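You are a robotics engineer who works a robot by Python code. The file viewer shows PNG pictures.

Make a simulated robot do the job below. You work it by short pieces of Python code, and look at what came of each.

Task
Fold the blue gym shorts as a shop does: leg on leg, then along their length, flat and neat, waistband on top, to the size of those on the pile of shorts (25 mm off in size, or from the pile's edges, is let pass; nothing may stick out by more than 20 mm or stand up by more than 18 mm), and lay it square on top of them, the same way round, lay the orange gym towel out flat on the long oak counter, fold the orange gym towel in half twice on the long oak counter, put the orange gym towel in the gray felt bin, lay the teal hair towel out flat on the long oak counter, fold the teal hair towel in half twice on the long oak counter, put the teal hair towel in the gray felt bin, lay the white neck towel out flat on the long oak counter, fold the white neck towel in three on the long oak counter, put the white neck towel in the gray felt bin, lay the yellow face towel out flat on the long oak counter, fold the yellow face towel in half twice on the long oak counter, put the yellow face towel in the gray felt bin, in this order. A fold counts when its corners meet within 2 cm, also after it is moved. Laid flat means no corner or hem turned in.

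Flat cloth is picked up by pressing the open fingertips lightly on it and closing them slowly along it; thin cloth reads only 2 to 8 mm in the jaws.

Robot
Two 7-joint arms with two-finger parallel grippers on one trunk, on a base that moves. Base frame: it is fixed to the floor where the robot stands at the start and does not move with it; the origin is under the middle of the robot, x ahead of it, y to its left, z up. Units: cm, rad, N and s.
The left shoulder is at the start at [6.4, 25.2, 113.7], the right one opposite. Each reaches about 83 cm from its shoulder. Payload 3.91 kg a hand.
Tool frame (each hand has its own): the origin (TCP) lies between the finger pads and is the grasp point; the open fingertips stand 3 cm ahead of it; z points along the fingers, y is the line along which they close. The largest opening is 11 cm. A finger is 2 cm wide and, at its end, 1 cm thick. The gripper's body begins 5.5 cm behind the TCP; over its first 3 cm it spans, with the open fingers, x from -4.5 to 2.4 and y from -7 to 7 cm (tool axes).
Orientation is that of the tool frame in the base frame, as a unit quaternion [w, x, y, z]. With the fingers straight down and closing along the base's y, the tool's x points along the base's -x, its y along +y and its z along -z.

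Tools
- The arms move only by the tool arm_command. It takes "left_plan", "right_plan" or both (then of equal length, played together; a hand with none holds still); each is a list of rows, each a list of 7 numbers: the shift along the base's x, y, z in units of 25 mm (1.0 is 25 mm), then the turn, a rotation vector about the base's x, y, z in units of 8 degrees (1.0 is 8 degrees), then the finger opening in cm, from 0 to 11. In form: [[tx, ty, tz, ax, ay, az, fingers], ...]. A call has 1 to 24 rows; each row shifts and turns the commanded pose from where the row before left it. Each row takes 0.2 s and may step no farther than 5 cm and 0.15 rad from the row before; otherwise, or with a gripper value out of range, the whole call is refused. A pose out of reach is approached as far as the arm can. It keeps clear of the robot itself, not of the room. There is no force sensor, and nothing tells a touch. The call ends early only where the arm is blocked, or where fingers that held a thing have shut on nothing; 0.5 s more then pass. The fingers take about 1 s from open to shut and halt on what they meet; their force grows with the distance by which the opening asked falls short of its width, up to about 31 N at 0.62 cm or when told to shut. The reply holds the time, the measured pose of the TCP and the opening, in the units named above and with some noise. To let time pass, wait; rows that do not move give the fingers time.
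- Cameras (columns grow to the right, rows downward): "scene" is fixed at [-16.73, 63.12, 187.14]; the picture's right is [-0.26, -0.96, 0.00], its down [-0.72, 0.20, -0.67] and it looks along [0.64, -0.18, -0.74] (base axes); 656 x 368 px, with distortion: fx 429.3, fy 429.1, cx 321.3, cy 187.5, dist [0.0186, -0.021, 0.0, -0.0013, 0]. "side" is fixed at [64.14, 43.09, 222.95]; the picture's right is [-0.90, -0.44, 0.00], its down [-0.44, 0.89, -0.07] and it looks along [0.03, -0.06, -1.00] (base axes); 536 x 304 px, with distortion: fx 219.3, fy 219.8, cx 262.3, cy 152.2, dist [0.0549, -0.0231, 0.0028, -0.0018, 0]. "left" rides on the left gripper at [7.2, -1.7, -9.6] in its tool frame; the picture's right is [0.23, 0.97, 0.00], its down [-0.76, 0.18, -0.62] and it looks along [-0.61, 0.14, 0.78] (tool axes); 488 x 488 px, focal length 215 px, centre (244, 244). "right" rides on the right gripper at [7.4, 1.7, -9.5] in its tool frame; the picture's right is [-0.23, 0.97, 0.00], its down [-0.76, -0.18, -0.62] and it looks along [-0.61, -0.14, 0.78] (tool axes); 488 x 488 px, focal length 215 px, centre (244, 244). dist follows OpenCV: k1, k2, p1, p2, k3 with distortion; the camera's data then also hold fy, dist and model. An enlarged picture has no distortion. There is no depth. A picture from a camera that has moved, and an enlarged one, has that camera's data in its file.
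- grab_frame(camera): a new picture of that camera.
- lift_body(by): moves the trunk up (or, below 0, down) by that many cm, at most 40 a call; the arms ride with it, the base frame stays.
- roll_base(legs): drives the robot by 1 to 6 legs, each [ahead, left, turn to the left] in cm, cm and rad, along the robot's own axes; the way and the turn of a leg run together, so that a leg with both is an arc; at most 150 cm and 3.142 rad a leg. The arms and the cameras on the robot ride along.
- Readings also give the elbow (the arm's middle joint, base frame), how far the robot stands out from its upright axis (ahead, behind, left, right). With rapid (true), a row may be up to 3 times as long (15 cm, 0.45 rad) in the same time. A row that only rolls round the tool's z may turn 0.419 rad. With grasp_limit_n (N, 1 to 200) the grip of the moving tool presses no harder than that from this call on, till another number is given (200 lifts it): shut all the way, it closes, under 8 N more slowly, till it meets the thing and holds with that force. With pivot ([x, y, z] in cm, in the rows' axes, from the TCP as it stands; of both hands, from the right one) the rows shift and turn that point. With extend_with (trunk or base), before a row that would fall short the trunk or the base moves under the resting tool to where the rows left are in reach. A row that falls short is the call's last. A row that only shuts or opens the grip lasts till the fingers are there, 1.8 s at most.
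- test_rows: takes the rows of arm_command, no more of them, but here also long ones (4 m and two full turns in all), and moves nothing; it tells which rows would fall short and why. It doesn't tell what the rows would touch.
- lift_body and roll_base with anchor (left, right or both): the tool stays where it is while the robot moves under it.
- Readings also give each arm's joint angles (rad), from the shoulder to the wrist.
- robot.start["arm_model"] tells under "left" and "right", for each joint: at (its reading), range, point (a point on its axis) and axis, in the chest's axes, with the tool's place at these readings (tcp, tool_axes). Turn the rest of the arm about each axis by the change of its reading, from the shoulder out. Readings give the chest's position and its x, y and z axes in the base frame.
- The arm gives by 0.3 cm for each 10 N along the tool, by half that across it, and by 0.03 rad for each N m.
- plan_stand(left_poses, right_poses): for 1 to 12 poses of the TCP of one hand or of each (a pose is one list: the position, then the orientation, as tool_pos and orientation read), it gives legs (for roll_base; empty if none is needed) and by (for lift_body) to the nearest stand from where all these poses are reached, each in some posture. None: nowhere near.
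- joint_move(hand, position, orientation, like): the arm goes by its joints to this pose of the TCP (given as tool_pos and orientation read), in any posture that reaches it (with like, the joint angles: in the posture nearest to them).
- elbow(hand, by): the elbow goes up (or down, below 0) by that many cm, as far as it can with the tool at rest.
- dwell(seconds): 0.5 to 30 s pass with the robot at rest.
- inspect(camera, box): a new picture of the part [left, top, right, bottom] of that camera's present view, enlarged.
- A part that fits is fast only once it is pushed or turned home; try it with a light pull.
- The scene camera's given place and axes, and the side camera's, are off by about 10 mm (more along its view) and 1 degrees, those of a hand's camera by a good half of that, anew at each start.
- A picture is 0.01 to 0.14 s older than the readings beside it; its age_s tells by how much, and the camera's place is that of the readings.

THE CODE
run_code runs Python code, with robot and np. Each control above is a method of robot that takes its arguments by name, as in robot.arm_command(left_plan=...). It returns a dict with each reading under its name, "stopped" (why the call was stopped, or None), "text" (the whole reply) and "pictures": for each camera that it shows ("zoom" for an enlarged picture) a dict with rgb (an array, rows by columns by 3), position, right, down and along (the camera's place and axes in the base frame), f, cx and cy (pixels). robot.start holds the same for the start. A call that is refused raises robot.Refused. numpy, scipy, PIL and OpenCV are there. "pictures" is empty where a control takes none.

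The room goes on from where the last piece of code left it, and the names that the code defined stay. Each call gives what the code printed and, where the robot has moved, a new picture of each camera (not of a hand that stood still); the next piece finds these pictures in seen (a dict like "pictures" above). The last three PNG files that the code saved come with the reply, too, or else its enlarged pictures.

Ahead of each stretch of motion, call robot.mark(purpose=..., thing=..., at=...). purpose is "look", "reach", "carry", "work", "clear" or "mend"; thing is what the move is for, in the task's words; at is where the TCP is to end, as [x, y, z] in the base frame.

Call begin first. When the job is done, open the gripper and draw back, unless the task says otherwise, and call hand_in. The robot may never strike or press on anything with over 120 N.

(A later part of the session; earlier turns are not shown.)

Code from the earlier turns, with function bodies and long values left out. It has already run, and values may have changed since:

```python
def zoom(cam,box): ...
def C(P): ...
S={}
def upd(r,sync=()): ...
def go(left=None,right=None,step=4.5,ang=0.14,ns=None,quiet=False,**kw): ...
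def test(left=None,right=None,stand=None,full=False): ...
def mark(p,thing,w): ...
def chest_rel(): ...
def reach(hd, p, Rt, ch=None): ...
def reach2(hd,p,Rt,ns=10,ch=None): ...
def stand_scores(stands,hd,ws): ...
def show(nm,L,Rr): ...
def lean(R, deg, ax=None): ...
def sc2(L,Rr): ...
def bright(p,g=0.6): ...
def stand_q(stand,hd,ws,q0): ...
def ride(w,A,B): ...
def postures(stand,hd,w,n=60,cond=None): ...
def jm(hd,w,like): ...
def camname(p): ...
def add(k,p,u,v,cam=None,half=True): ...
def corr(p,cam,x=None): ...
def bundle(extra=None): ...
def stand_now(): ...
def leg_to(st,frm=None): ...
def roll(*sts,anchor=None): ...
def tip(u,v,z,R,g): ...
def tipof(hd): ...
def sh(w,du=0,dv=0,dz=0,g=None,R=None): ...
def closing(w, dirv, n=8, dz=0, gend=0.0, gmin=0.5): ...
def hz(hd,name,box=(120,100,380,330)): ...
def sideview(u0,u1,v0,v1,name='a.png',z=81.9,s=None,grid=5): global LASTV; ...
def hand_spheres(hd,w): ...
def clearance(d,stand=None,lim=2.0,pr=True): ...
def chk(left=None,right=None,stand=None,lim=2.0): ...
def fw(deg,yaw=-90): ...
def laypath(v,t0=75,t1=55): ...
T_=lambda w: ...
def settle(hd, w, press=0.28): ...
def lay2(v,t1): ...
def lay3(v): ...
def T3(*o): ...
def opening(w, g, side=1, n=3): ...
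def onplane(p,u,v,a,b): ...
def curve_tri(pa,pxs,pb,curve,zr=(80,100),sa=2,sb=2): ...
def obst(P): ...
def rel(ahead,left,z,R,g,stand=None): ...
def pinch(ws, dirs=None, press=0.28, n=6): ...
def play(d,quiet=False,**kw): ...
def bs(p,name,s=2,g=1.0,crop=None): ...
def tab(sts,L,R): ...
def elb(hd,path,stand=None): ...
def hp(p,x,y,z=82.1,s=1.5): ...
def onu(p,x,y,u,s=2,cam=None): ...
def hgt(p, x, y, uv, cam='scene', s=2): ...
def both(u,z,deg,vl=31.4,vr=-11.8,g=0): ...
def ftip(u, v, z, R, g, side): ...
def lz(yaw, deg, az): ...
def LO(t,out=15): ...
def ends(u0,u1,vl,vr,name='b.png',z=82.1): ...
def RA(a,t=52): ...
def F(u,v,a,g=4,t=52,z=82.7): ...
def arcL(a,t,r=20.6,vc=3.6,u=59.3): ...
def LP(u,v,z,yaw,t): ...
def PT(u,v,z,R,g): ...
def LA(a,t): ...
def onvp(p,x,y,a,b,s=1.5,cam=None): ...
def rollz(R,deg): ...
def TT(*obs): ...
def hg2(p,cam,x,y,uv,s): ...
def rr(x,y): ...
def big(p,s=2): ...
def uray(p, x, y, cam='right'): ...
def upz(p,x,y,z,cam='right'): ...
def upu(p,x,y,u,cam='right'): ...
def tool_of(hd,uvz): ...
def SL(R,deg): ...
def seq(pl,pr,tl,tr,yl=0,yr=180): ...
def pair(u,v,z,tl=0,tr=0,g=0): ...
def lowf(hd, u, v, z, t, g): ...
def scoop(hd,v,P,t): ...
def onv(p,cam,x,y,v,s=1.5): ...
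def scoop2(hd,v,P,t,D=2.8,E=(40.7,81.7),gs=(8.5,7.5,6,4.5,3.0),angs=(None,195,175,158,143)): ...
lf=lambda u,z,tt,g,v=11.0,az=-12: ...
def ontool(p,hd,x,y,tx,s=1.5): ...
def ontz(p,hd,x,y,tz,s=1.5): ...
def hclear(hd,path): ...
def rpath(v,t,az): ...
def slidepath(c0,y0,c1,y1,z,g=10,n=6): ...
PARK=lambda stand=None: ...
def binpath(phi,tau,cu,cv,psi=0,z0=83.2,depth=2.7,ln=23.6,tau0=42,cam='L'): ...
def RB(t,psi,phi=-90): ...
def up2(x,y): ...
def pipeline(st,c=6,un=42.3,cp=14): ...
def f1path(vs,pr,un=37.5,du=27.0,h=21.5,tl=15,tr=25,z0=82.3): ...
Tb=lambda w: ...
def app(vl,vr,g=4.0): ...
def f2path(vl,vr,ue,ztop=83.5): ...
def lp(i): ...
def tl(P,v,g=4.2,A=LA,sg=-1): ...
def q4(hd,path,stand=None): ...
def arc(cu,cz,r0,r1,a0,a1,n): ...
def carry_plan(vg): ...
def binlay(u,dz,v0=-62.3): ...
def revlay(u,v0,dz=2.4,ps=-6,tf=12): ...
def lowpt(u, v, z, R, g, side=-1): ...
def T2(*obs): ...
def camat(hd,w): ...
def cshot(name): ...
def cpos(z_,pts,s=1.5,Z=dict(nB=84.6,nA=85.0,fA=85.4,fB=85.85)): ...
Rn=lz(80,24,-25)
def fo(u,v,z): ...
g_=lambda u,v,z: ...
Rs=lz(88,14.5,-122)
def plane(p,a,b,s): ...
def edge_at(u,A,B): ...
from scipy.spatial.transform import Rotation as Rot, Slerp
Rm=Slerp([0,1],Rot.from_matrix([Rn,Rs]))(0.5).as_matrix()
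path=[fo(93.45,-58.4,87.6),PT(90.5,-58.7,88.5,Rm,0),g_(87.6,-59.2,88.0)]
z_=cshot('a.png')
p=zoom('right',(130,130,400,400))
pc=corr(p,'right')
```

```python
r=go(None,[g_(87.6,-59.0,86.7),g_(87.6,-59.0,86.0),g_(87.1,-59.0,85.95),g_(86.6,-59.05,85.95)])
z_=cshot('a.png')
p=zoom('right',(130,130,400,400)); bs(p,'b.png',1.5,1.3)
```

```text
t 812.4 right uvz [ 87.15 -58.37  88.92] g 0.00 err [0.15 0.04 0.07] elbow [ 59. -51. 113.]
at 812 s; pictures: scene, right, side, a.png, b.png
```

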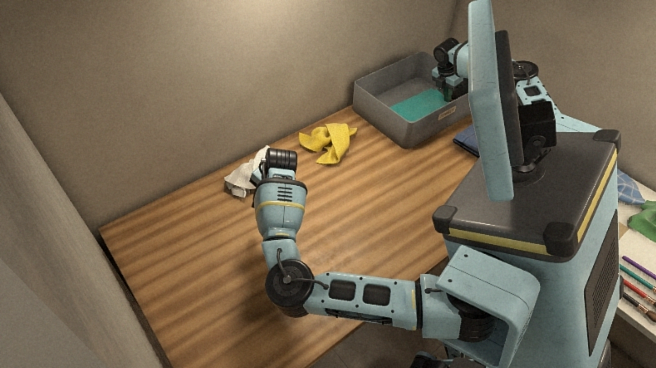

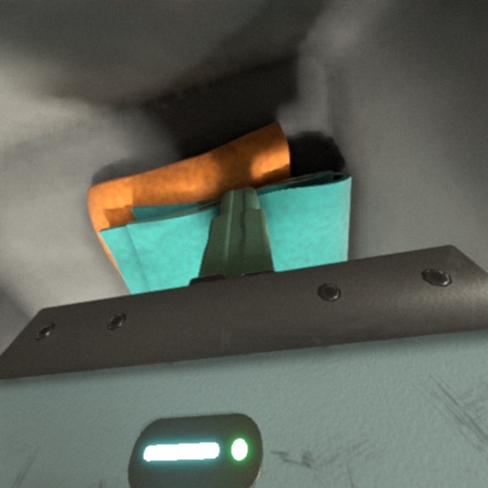

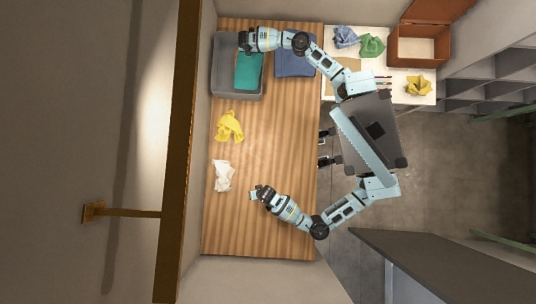

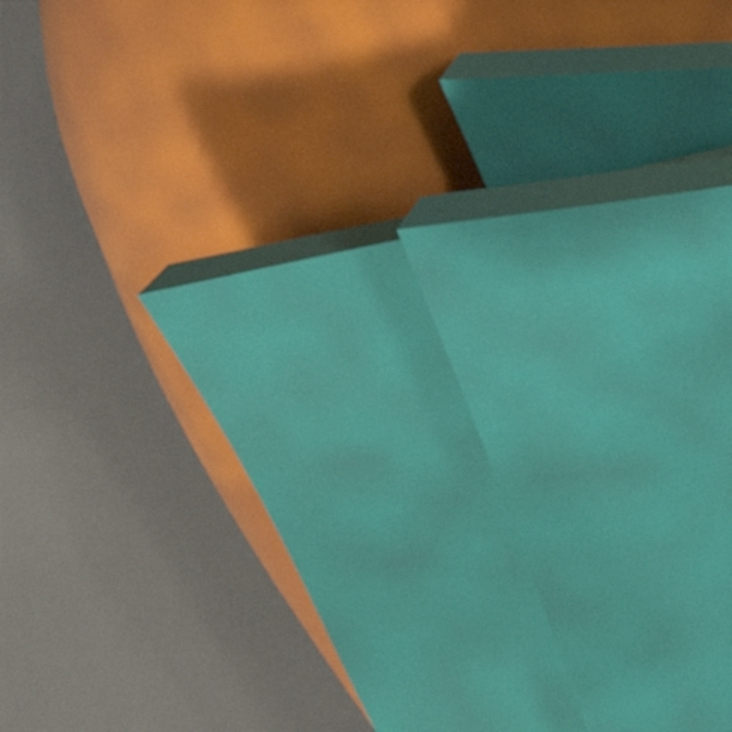

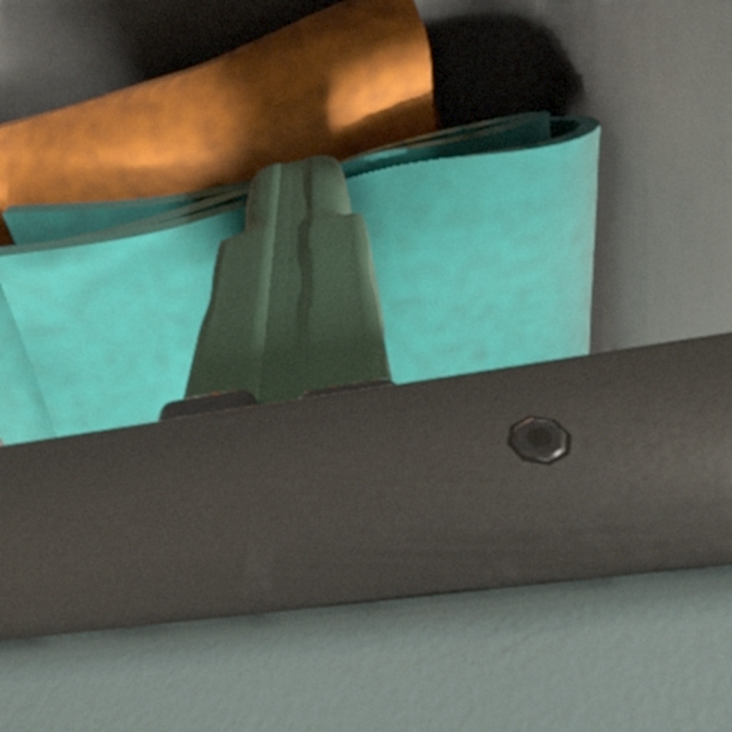

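```python
cpos(z_,dict(nB=(439,80),fA=(139,294),fB=(397,231)),Z={'nB':84.6,'nA':85.1,'fA':85.6,'fB':85.95})
path=[g_(86.7,-59.05,87.6),PT(91.5,-58.7,88.8,Rm,0),fo(96.5,-58.5,88.2),fo(98.0,-58.5,86.8),fo(98.0,-58.5,85.15)]
print(hclear('right',path), test(None,path+[fo(94.7,-58.5,85.1)]), hclear('right',[fo(98.0,-58.5,85.15),fo(94.7,-58.5,85.1)]))
```

```text
{'nB': [93.92, -61.0, 84.6], 'fA': [96.12, -60.33, 85.6], 'fB': [94.01, -60.29, 85.95]} [('nB', 'fA', 2.3, 2.51), ('nB', 'fB', 0.72, 1.53), ('fA', 'fB', 2.11, 2.14)]
(1.2, 'cam', 4) every row is in reach (1.2, 'cam', 1)
at 812 s; pictures: scene, side
```

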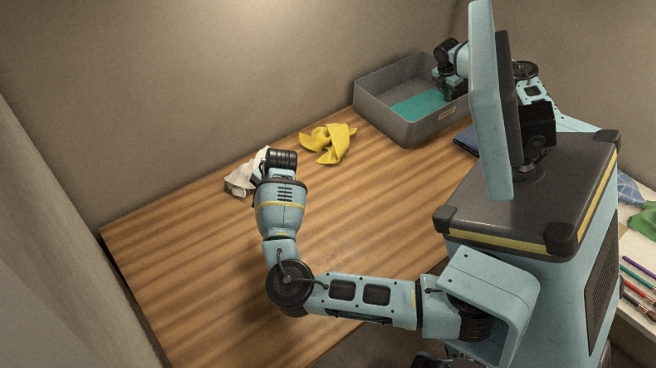

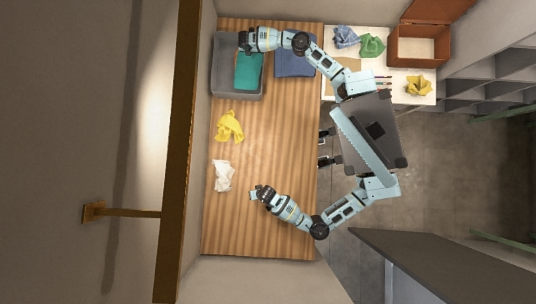

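```python
path=[g_(86.7,-59.05,87.6),PT(91.5,-58.5,88.8,Rm,0),fo(96.5,-58.1,88.2),fo(97.9,-58.1,86.8),fo(97.9,-58.1,85.2),fo(97.0,-58.1,85.15),fo(96.2,-58.1,85.12),fo(95.5,-58.1,85.1),fo(94.9,-58.1,85.1)]
mark('mend','teal hair towel',path[-1])
r=go(None,path,ang=0.12)
z_=cshot('a.png')
p=zoom('right',(130,130,400,400)); bs(p,'b.png',1.5,1.3)
```

```text
t 815.5 right uvz [ 94.68 -57.7   87.9 ] g 0.00 err [0.09 0.04 0.04] elbow [ 58. -52. 112.]
at 815 s; pictures: scene, right, side, a.png, b.png
```

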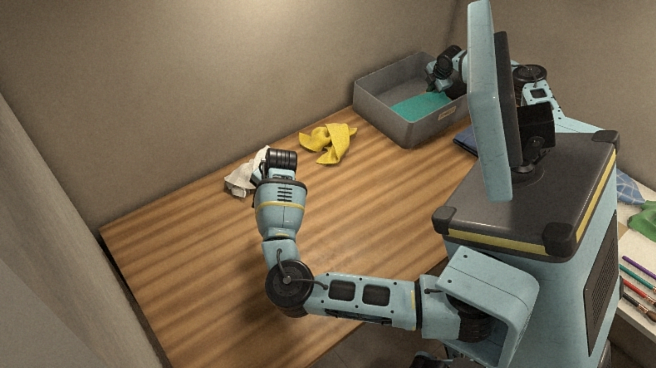

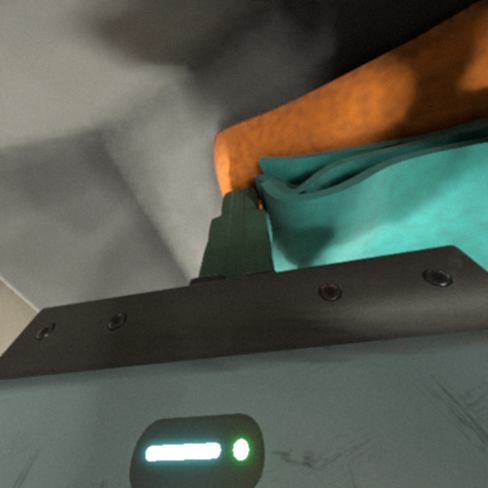

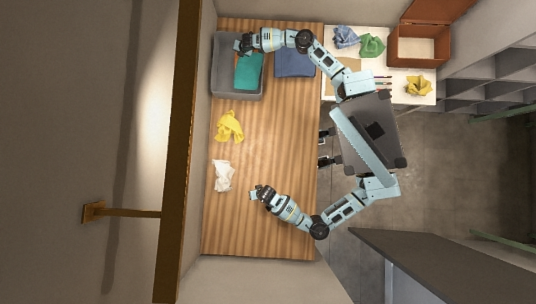

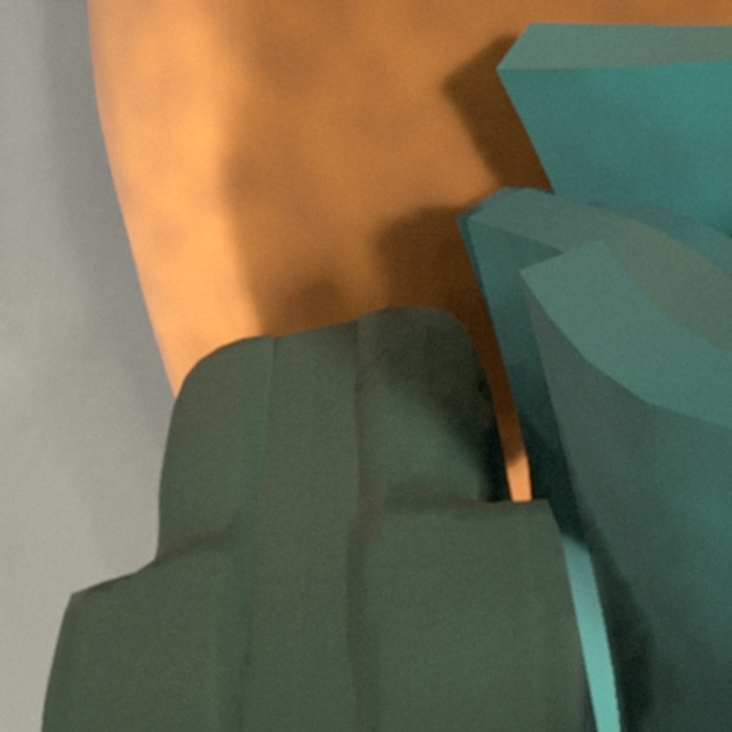

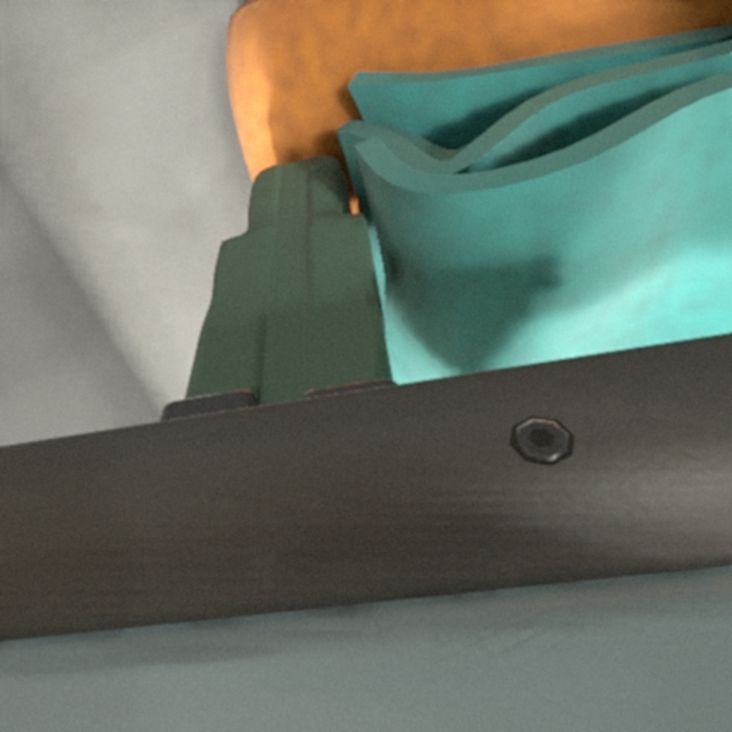

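```python
mark('clear','teal hair towel',fo(96.4,-58.1,88.2))
r=go(None,[fo(95.6,-58.1,85.25),fo(96.4,-58.1,85.6),fo(96.6,-58.1,88.2)],ang=0.12)
z_=cshot('a.png')
p=zoom('right',(130,130,400,400)); bs(p,'b.png',1.5,1.3)
```

```text
t 816.5 right uvz [ 96.38 -57.72  90.98] g 0.00 err [0.1  0.02 0.02] elbow [ 59. -51. 112.]
at 816 s; pictures: scene, right, side, a.png, b.png
```

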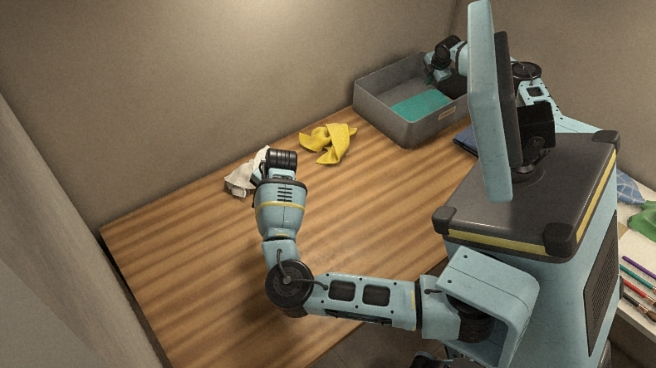

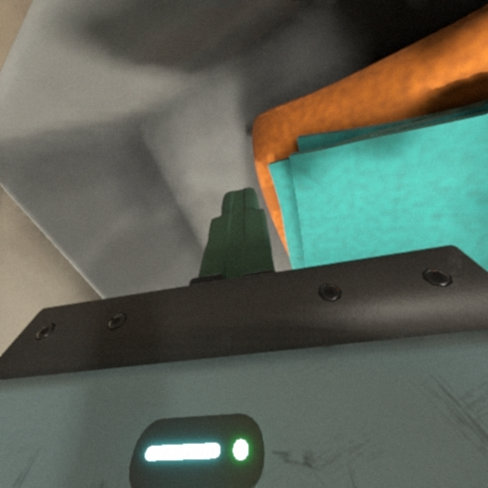

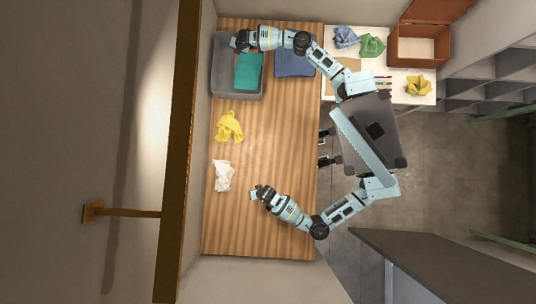

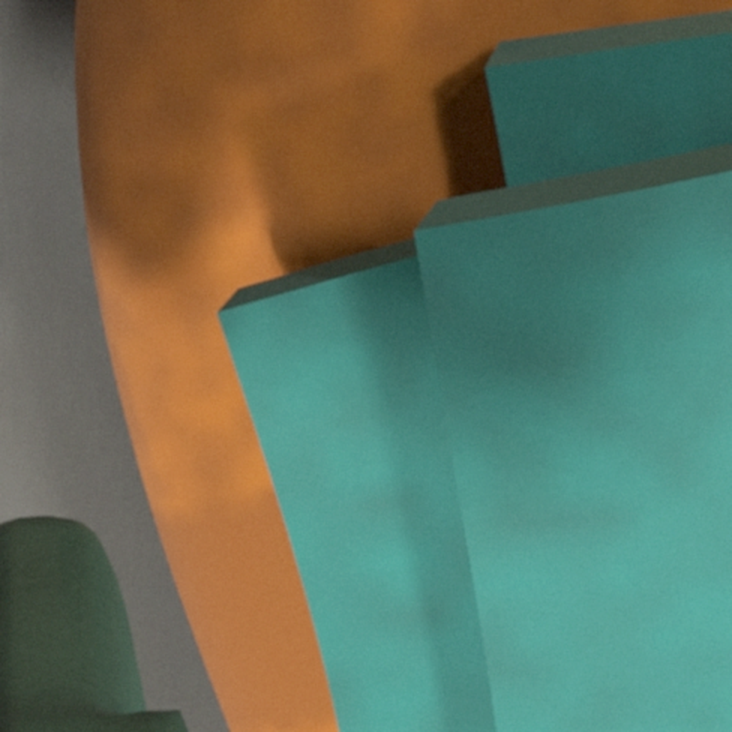

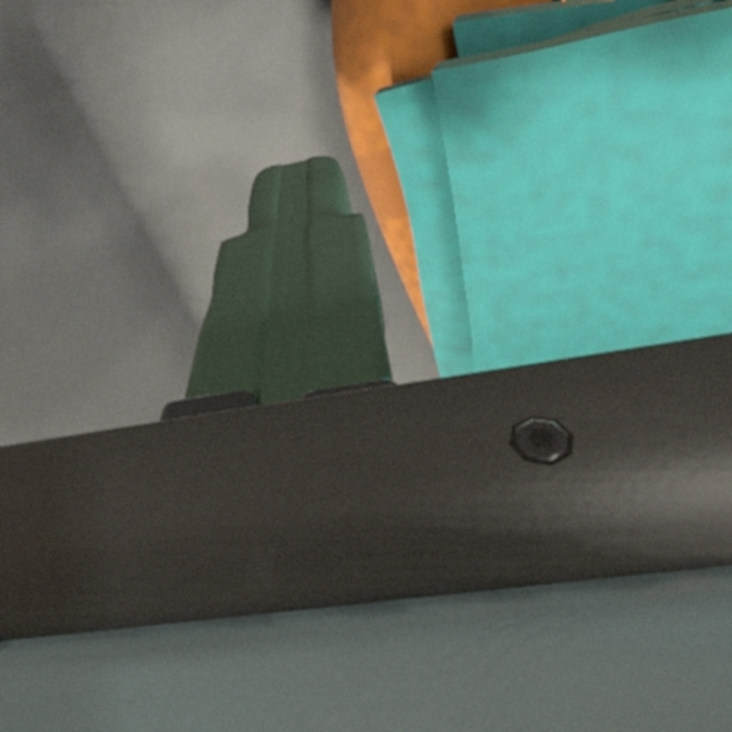

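```python
zA=z_
cpos(z_,dict(nB=(485,68),fA=(218,312),fB=(414,231)),Z={'nB':84.6,'nA':85.1,'fA':85.5,'fB':85.9})
print(C(z_['position']))
```

```text
{'nB': [94.02, -60.84, 84.6], 'fA': [96.02, -59.99, 85.5], 'fB': [94.38, -60.17, 85.9]} [('nB', 'fA', 2.17, 2.35), ('nB', 'fB', 0.76, 1.5), ('fA', 'fB', 1.65, 1.69)]
[ 89.86155394 -63.01667734  99.72      ]
at 816 s; pictures: none, as the robot has not moved
```

```python
path=[PT(92,-58.6,88.8,Rm,0),g_(88.4,-58.8,87.9),g_(88.3,-58.8,86.7),g_(88.3,-58.8,85.9),g_(87.85,-59.0,85.85),g_(87.4,-59.2,85.85),g_(87.4,-59.2,86.8),g_(87.8,-59.2,88.2)]
print(hclear('right',path))
mark('mend','teal hair towel',path[-3])
r=go(None,path,ang=0.12)
z_=cshot('a.png')
```

```text
(2.6, 'body', 5)
t 819.4 right uvz [ 88.26 -58.52  91.07] g 0.00 err [ 0.06  0.04 -0.03] elbow [ 61. -49. 113.]
at 819 s; pictures: scene, right, side, a.png
```

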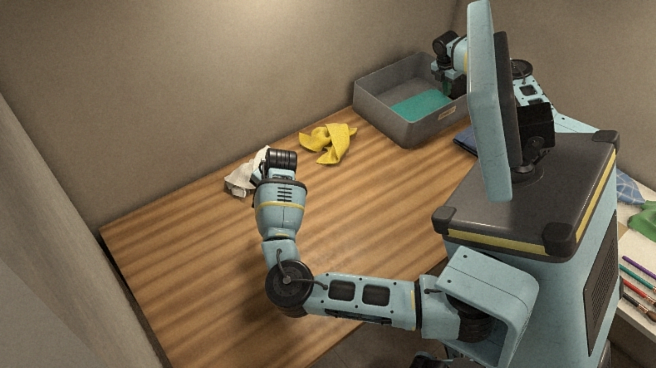

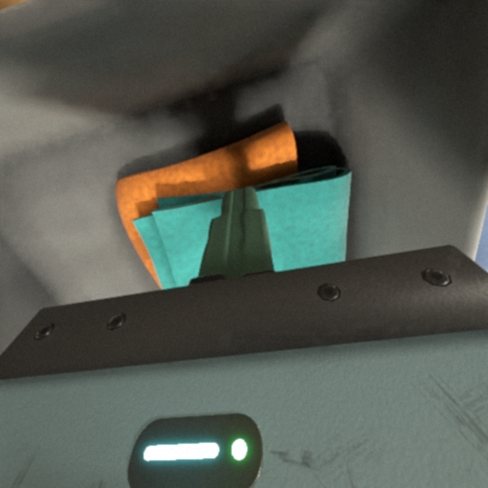

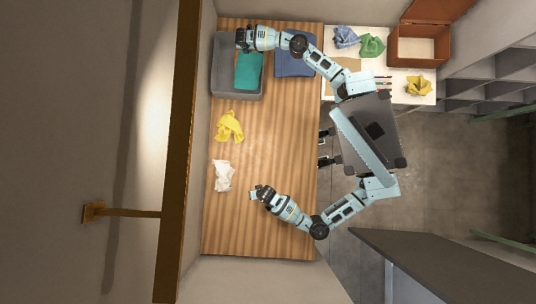

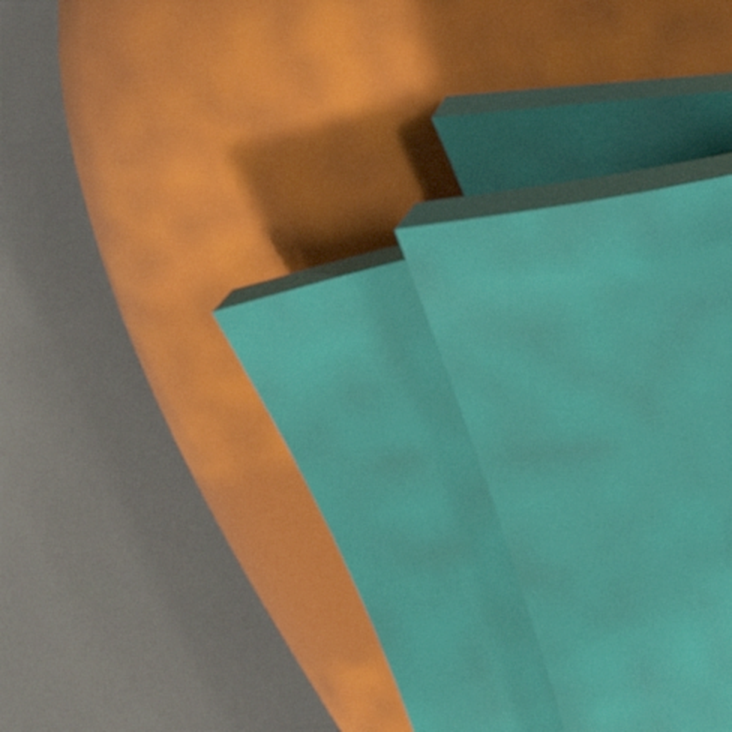

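```python
zB=z_
cpos(z_,dict(nB=(432,117),fA=(213,311),fB=(395,230)),Z={'nB':84.6,'nA':85.1,'fA':85.5,'fB':85.9})
print(C(z_['position']))
```

```text
{'nB': [93.96, -60.96, 84.6], 'fA': [95.98, -60.12, 85.5], 'fB': [94.14, -60.37, 85.9]} [('nB', 'fA', 2.19, 2.37), ('nB', 'fB', 0.61, 1.44), ('fA', 'fB', 1.86, 1.9)]
[ 87.65045982 -63.60588254 102.03      ]
at 819 s; pictures: none, as the robot has not moved
```

```python
Rq=Slerp([0,1],Rot.from_matrix([Rn,Rs]))(0.7).as_matrix()
q_=lambda u,v,z: PT(u,v,z,Rq,0)
path=[q_(89.0,-59.3,87.6),q_(89.0,-59.3,86.3),q_(89.0,-59.3,85.25),q_(89.5,-59.2,85.2),q_(90.1,-59.05,85.2),q_(90.7,-58.9,85.2),q_(91.2,-58.8,85.2)]
print(hclear('right',path),test(None,path))
mark('mend','teal hair towel',path[-1])
if 'every row' in test(None,path) and hclear('right',path)[0]>0.9:
    r=go(None,path,ang=0.12)
    z_=cshot('a.png')
```

```text
(2.4, 'body', 2) every row is in reach
t 821.5 right uvz [ 91.12 -58.17  88.27] g 0.00 err [-0.02  0.05  0.13] elbow [ 61. -49. 112.]
at 822 s; pictures: scene, right, side, a.png
```

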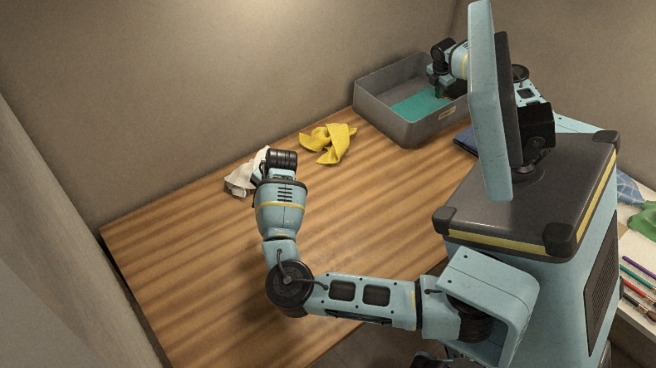

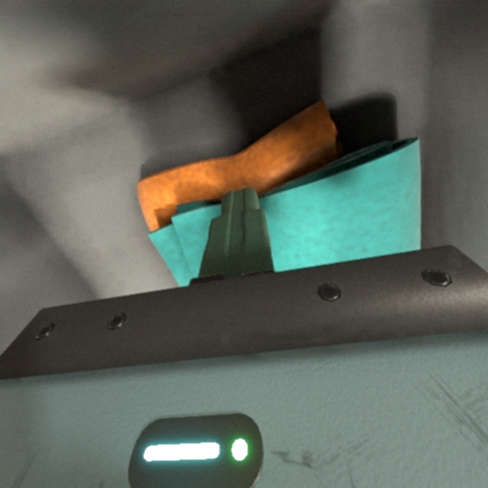

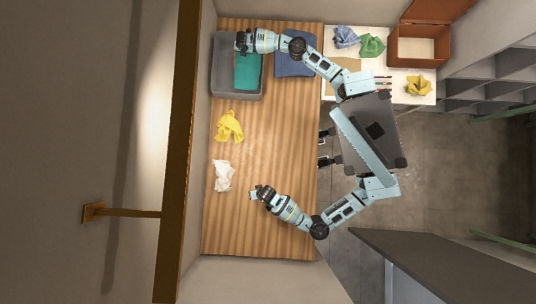

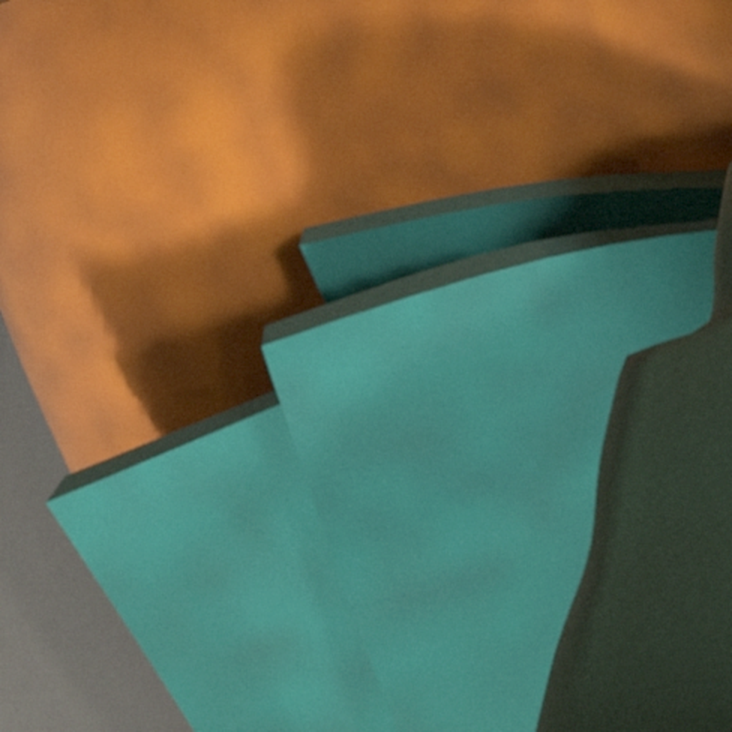

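```python
cpos(z_,dict(nB=(299,246),fA=(47,502),fB=(262,346)),Z={'nB':84.9,'nA':85.3,'fA':86.0,'fB':86.2})
path=[q_(91.15,-58.8,85.8),q_(90.7,-59.0,85.85),q_(90.25,-59.2,85.85),q_(89.8,-59.35,85.85)]
r=go(None,path,ang=0.12)
z_=cshot('a.png')
```

```text
{'nB': [95.4, -60.19, 84.9], 'fA': [97.51, -59.18, 86.0], 'fB': [95.33, -59.86, 86.2]} [('nB', 'fA', 2.34, 2.58), ('nB', 'fB', 0.34, 1.34), ('fA', 'fB', 2.29, 2.29)]
t 822.8 right uvz [ 89.88 -58.64  88.81] g 0.00 err [0.14 0.12 0.02] elbow [ 59. -51. 112.]
at 823 s; pictures: scene, right, side, a.png
```

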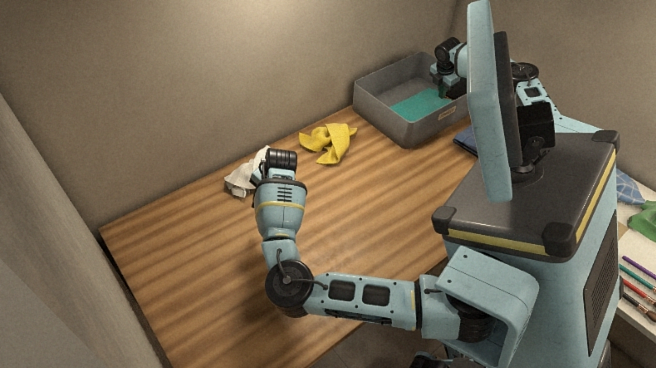

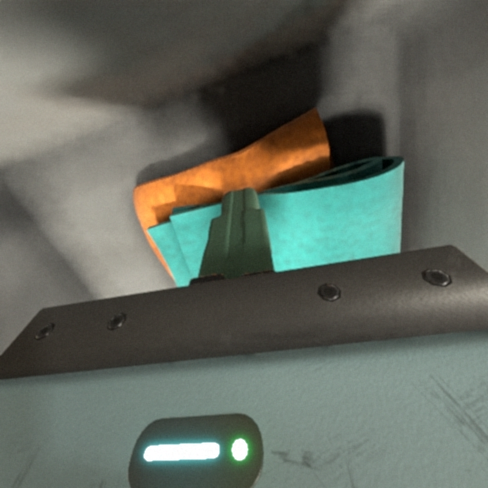

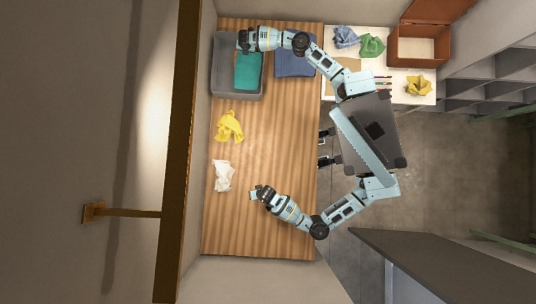

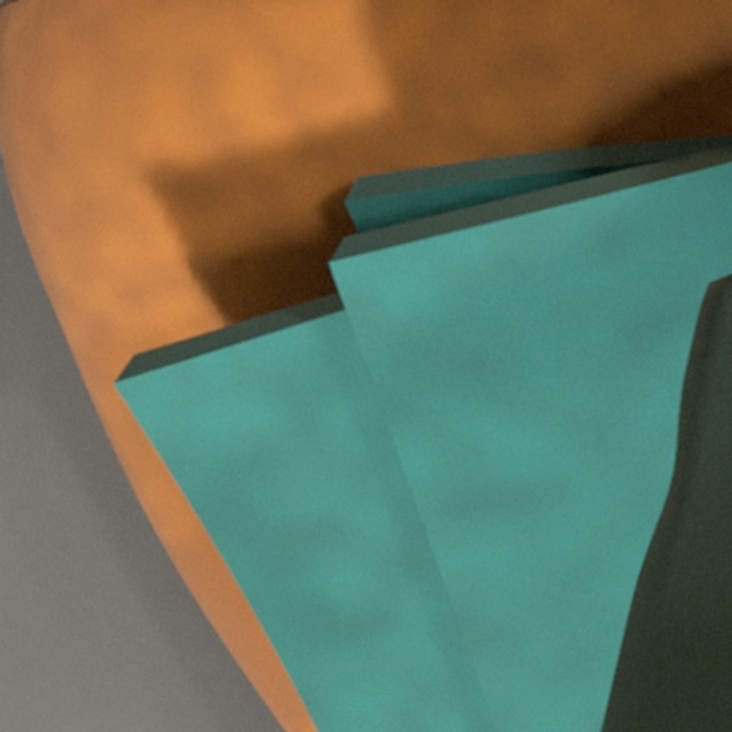

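```python
cpos(z_,dict(nB=(344,203),fA=(115,382),fB=(329,263)),Z={'nB':84.6,'nA':85.3,'fA':85.7,'fB':86.0})
cpos(z_,dict(nB=(344,203),fA=(115,382),fB=(329,263)),Z={'nB':84.6,'nA':85.3,'fA':85.5,'fB':85.9})
```

```text
{'nB': [95.02, -60.36, 84.6], 'fA': [96.82, -59.78, 85.7], 'fB': [94.6, -60.26, 86.0]} [('nB', 'fA', 1.89, 2.19), ('nB', 'fB', 0.43, 1.46), ('fA', 'fB', 2.27, 2.29)]
{'nB': [95.02, -60.36, 84.6], 'fA': [96.96, -59.73, 85.5], 'fB': [94.66, -60.24, 85.9]} [('nB', 'fA', 2.04, 2.23), ('nB', 'fB', 0.38, 1.36), ('fA', 'fB', 2.36, 2.39)]
at 823 s; pictures: none, as the robot has not moved
```

```python
path=[q_(89.45,-59.45,85.8),q_(89.05,-59.55,85.8),q_(89.05,-59.55,86.2),q_(89.05,-59.55,86.6)]
r=go(None,path,ang=0.12)
z_=cshot('a.png')
```

```text
t 824.0 right uvz [ 89.06 -58.93  89.54] g 0.00 err [ 0.07  0.04 -0.  ] elbow [ 58. -52. 113.]
at 824 s; pictures: scene, right, side, a.png
```

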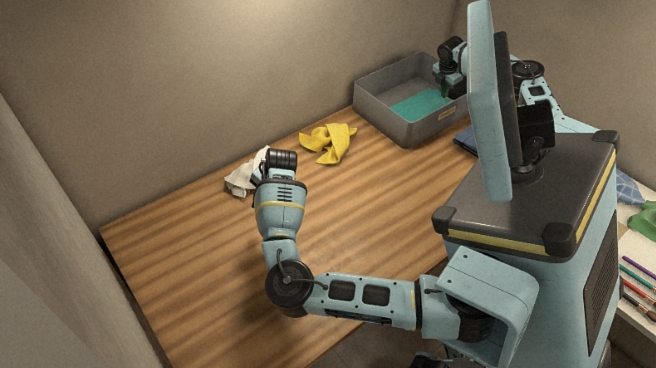

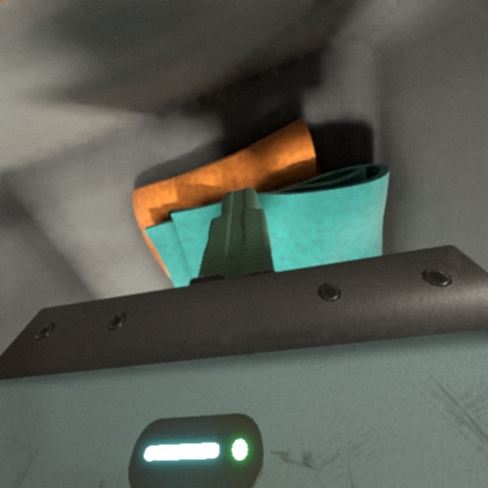

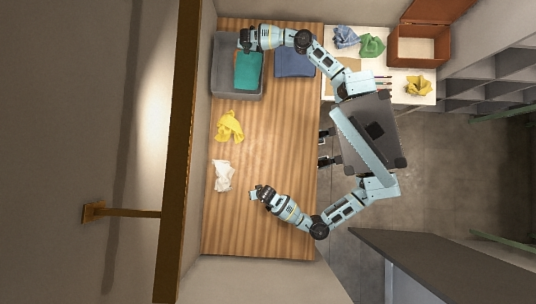

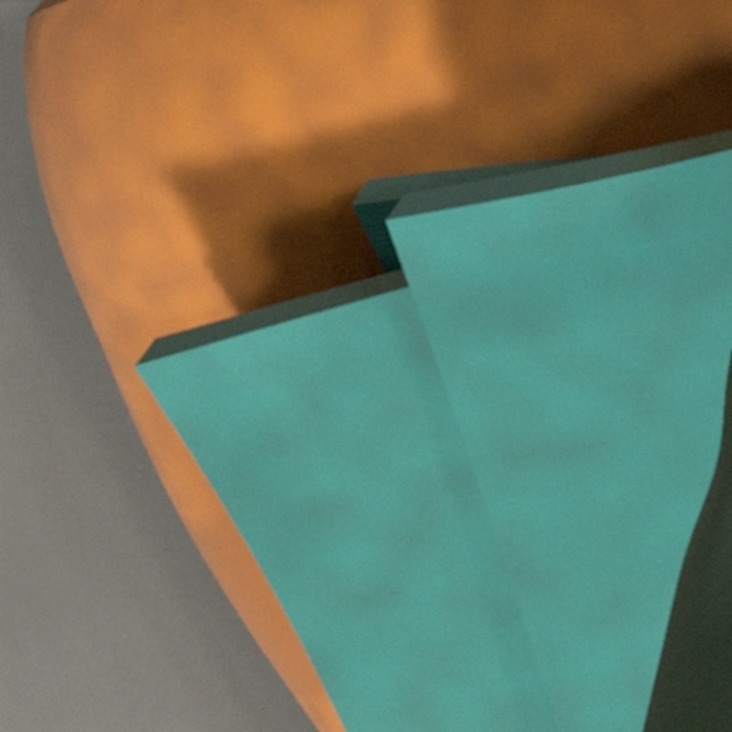

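```python
cpos(z_,dict(nB=(352,207),fA=(136,365),fB=(385,221)),Z={'nB':84.6,'nA':85.3,'fA':85.6,'fB':85.95})
path=[q_(89.05,-59.55,86.15),q_(89.4,-59.45,86.15),q_(89.75,-59.35,86.15),q_(90.1,-59.25,86.15)]
r=go(None,path,ang=0.12)
z_=cshot('a.png')
```

```text
{'nB': [94.93, -60.41, 84.6], 'fA': [96.74, -59.9, 85.6], 'fB': [94.01, -60.51, 85.95]} [('nB', 'fA', 1.88, 2.13), ('nB', 'fB', 0.93, 1.64), ('fA', 'fB', 2.81, 2.83)]
t 825.1 right uvz [ 90.12 -58.59  89.09] g 0.00 err [ 0.08  0.07 -0.  ] elbow [ 60. -50. 112.]
at 825 s; pictures: scene, right, side, a.png
```

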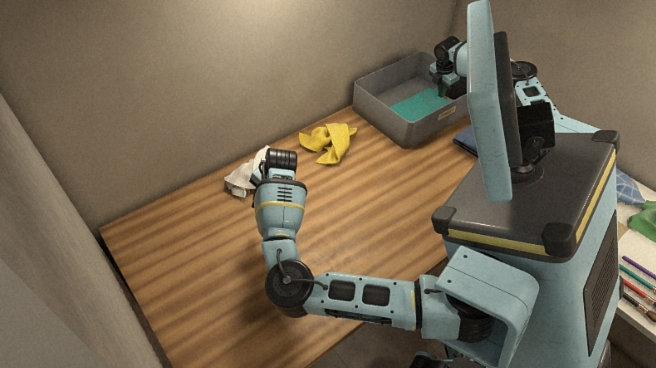

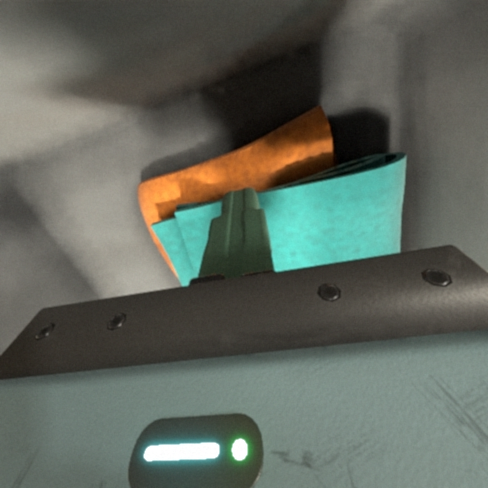

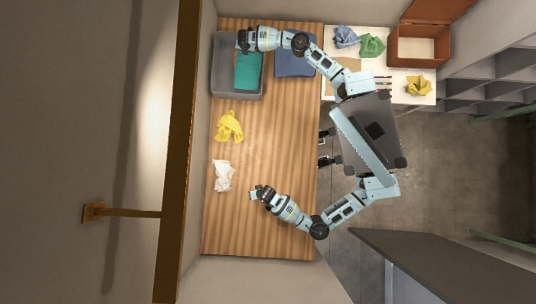

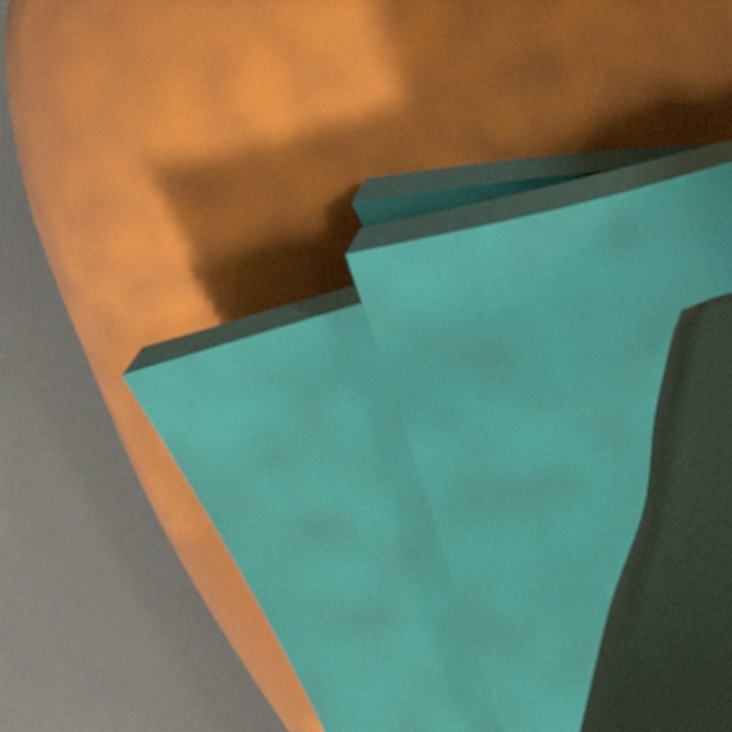

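```python
cpos(z_,dict(nB=(351,205),fA=(123,375),fB=(345,256)),Z={'nB':84.6,'nA':85.3,'fA':85.6,'fB':85.95})
path=[q_(90.45,-59.15,86.25),q_(90.8,-59.05,86.25),q_(91.1,-58.95,86.25)]
r=go(None,path,ang=0.12)
z_=cshot('a.png')
```

```text
{'nB': [95.01, -60.35, 84.6], 'fA': [96.88, -59.81, 85.6], 'fB': [94.56, -60.27, 85.95]} [('nB', 'fA', 1.94, 2.18), ('nB', 'fB', 0.46, 1.43), ('fA', 'fB', 2.36, 2.38)]
t 826.3 right uvz [ 91.13 -58.25  89.23] g 0.00 err [0.08 0.11 0.04] elbow [ 61. -49. 112.]
at 826 s; pictures: scene, right, side, a.png
```

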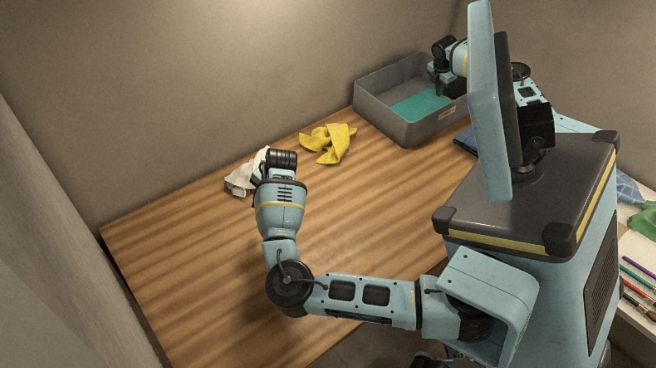

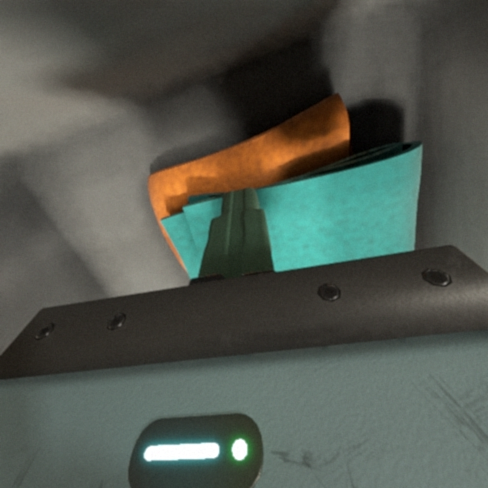

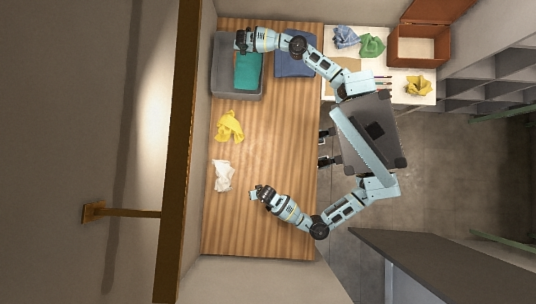

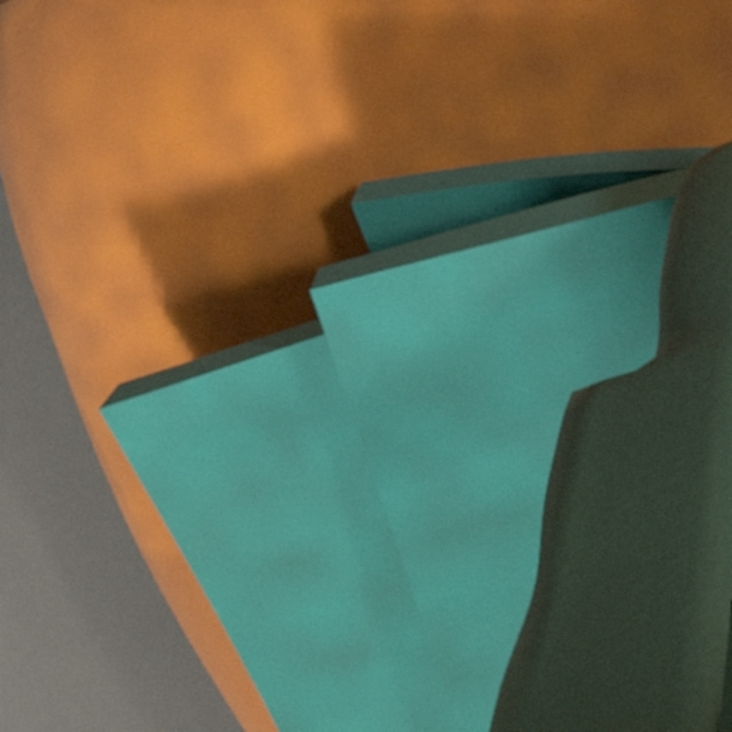

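```python
cpos(z_,dict(nB=(351,204),fA=(100,408),fB=(309,290)),Z={'nB':84.6,'nA':85.3,'fA':85.6,'fB':85.95})
path=[q_(91.1,-58.9,87.8),fo(96.5,-57.9,88.3),fo(98.6,-57.9,87.0),fo(98.6,-57.9,85.2),fo(97.7,-57.9,85.15),fo(96.9,-57.95,85.12),fo(96.2,-58.0,85.1),fo(95.6,-58.0,85.1)]
print(hclear('right',path),test(None,path))
mark('mend','teal hair towel',path[-1])
if 'every row' in test(None,path) and hclear('right',path)[0]>0.9:
    r=go(None,path,ang=0.12)
    z_=cshot('a.png')
    p=zoom('right',(130,100,480,450)); bs(p,'b.png',1.5,1.3)
```

```text
{'nB': [94.96, -60.37, 84.6], 'fA': [97.11, -59.62, 85.6], 'fB': [94.96, -60.09, 85.95]} [('nB', 'fA', 2.28, 2.49), ('nB', 'fB', 0.28, 1.38), ('fA', 'fB', 2.2, 2.23)]
(1.5, 'cam', 6) every row is in reach
t 828.8 right uvz [ 95.36 -57.55  87.81] g 0.00 err [ 0.07  0.09 -0.05] elbow [ 58. -52. 112.]
at 829 s; pictures: scene, right, side, a.png, b.png
```

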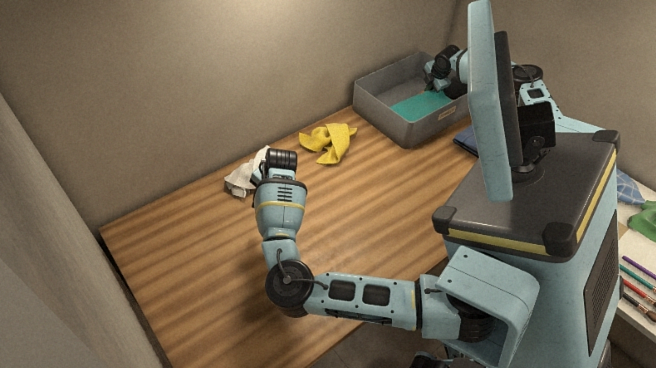

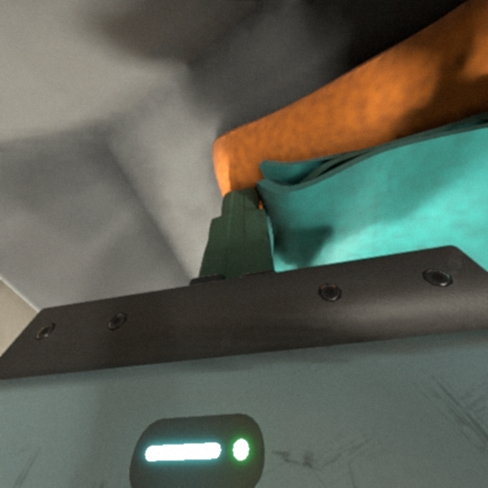

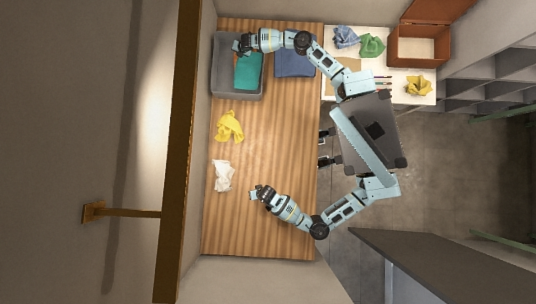

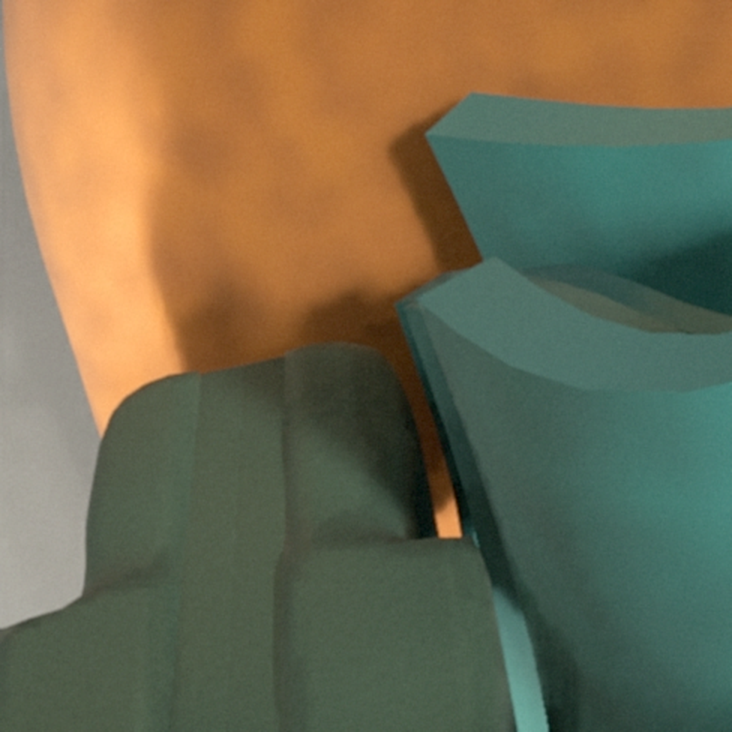

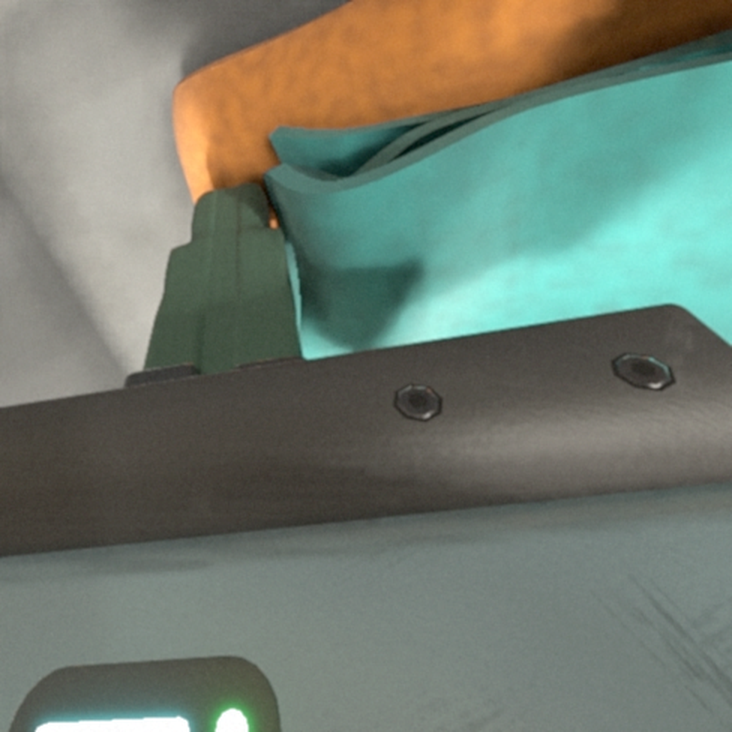

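```python
r=robot.dwell(seconds=6); upd(r)
p=zoom('right',(130,100,480,450)); bs(p,'b.png',1.5,1.3)
```

```text
at 835 s; pictures: scene, side, b.png
```

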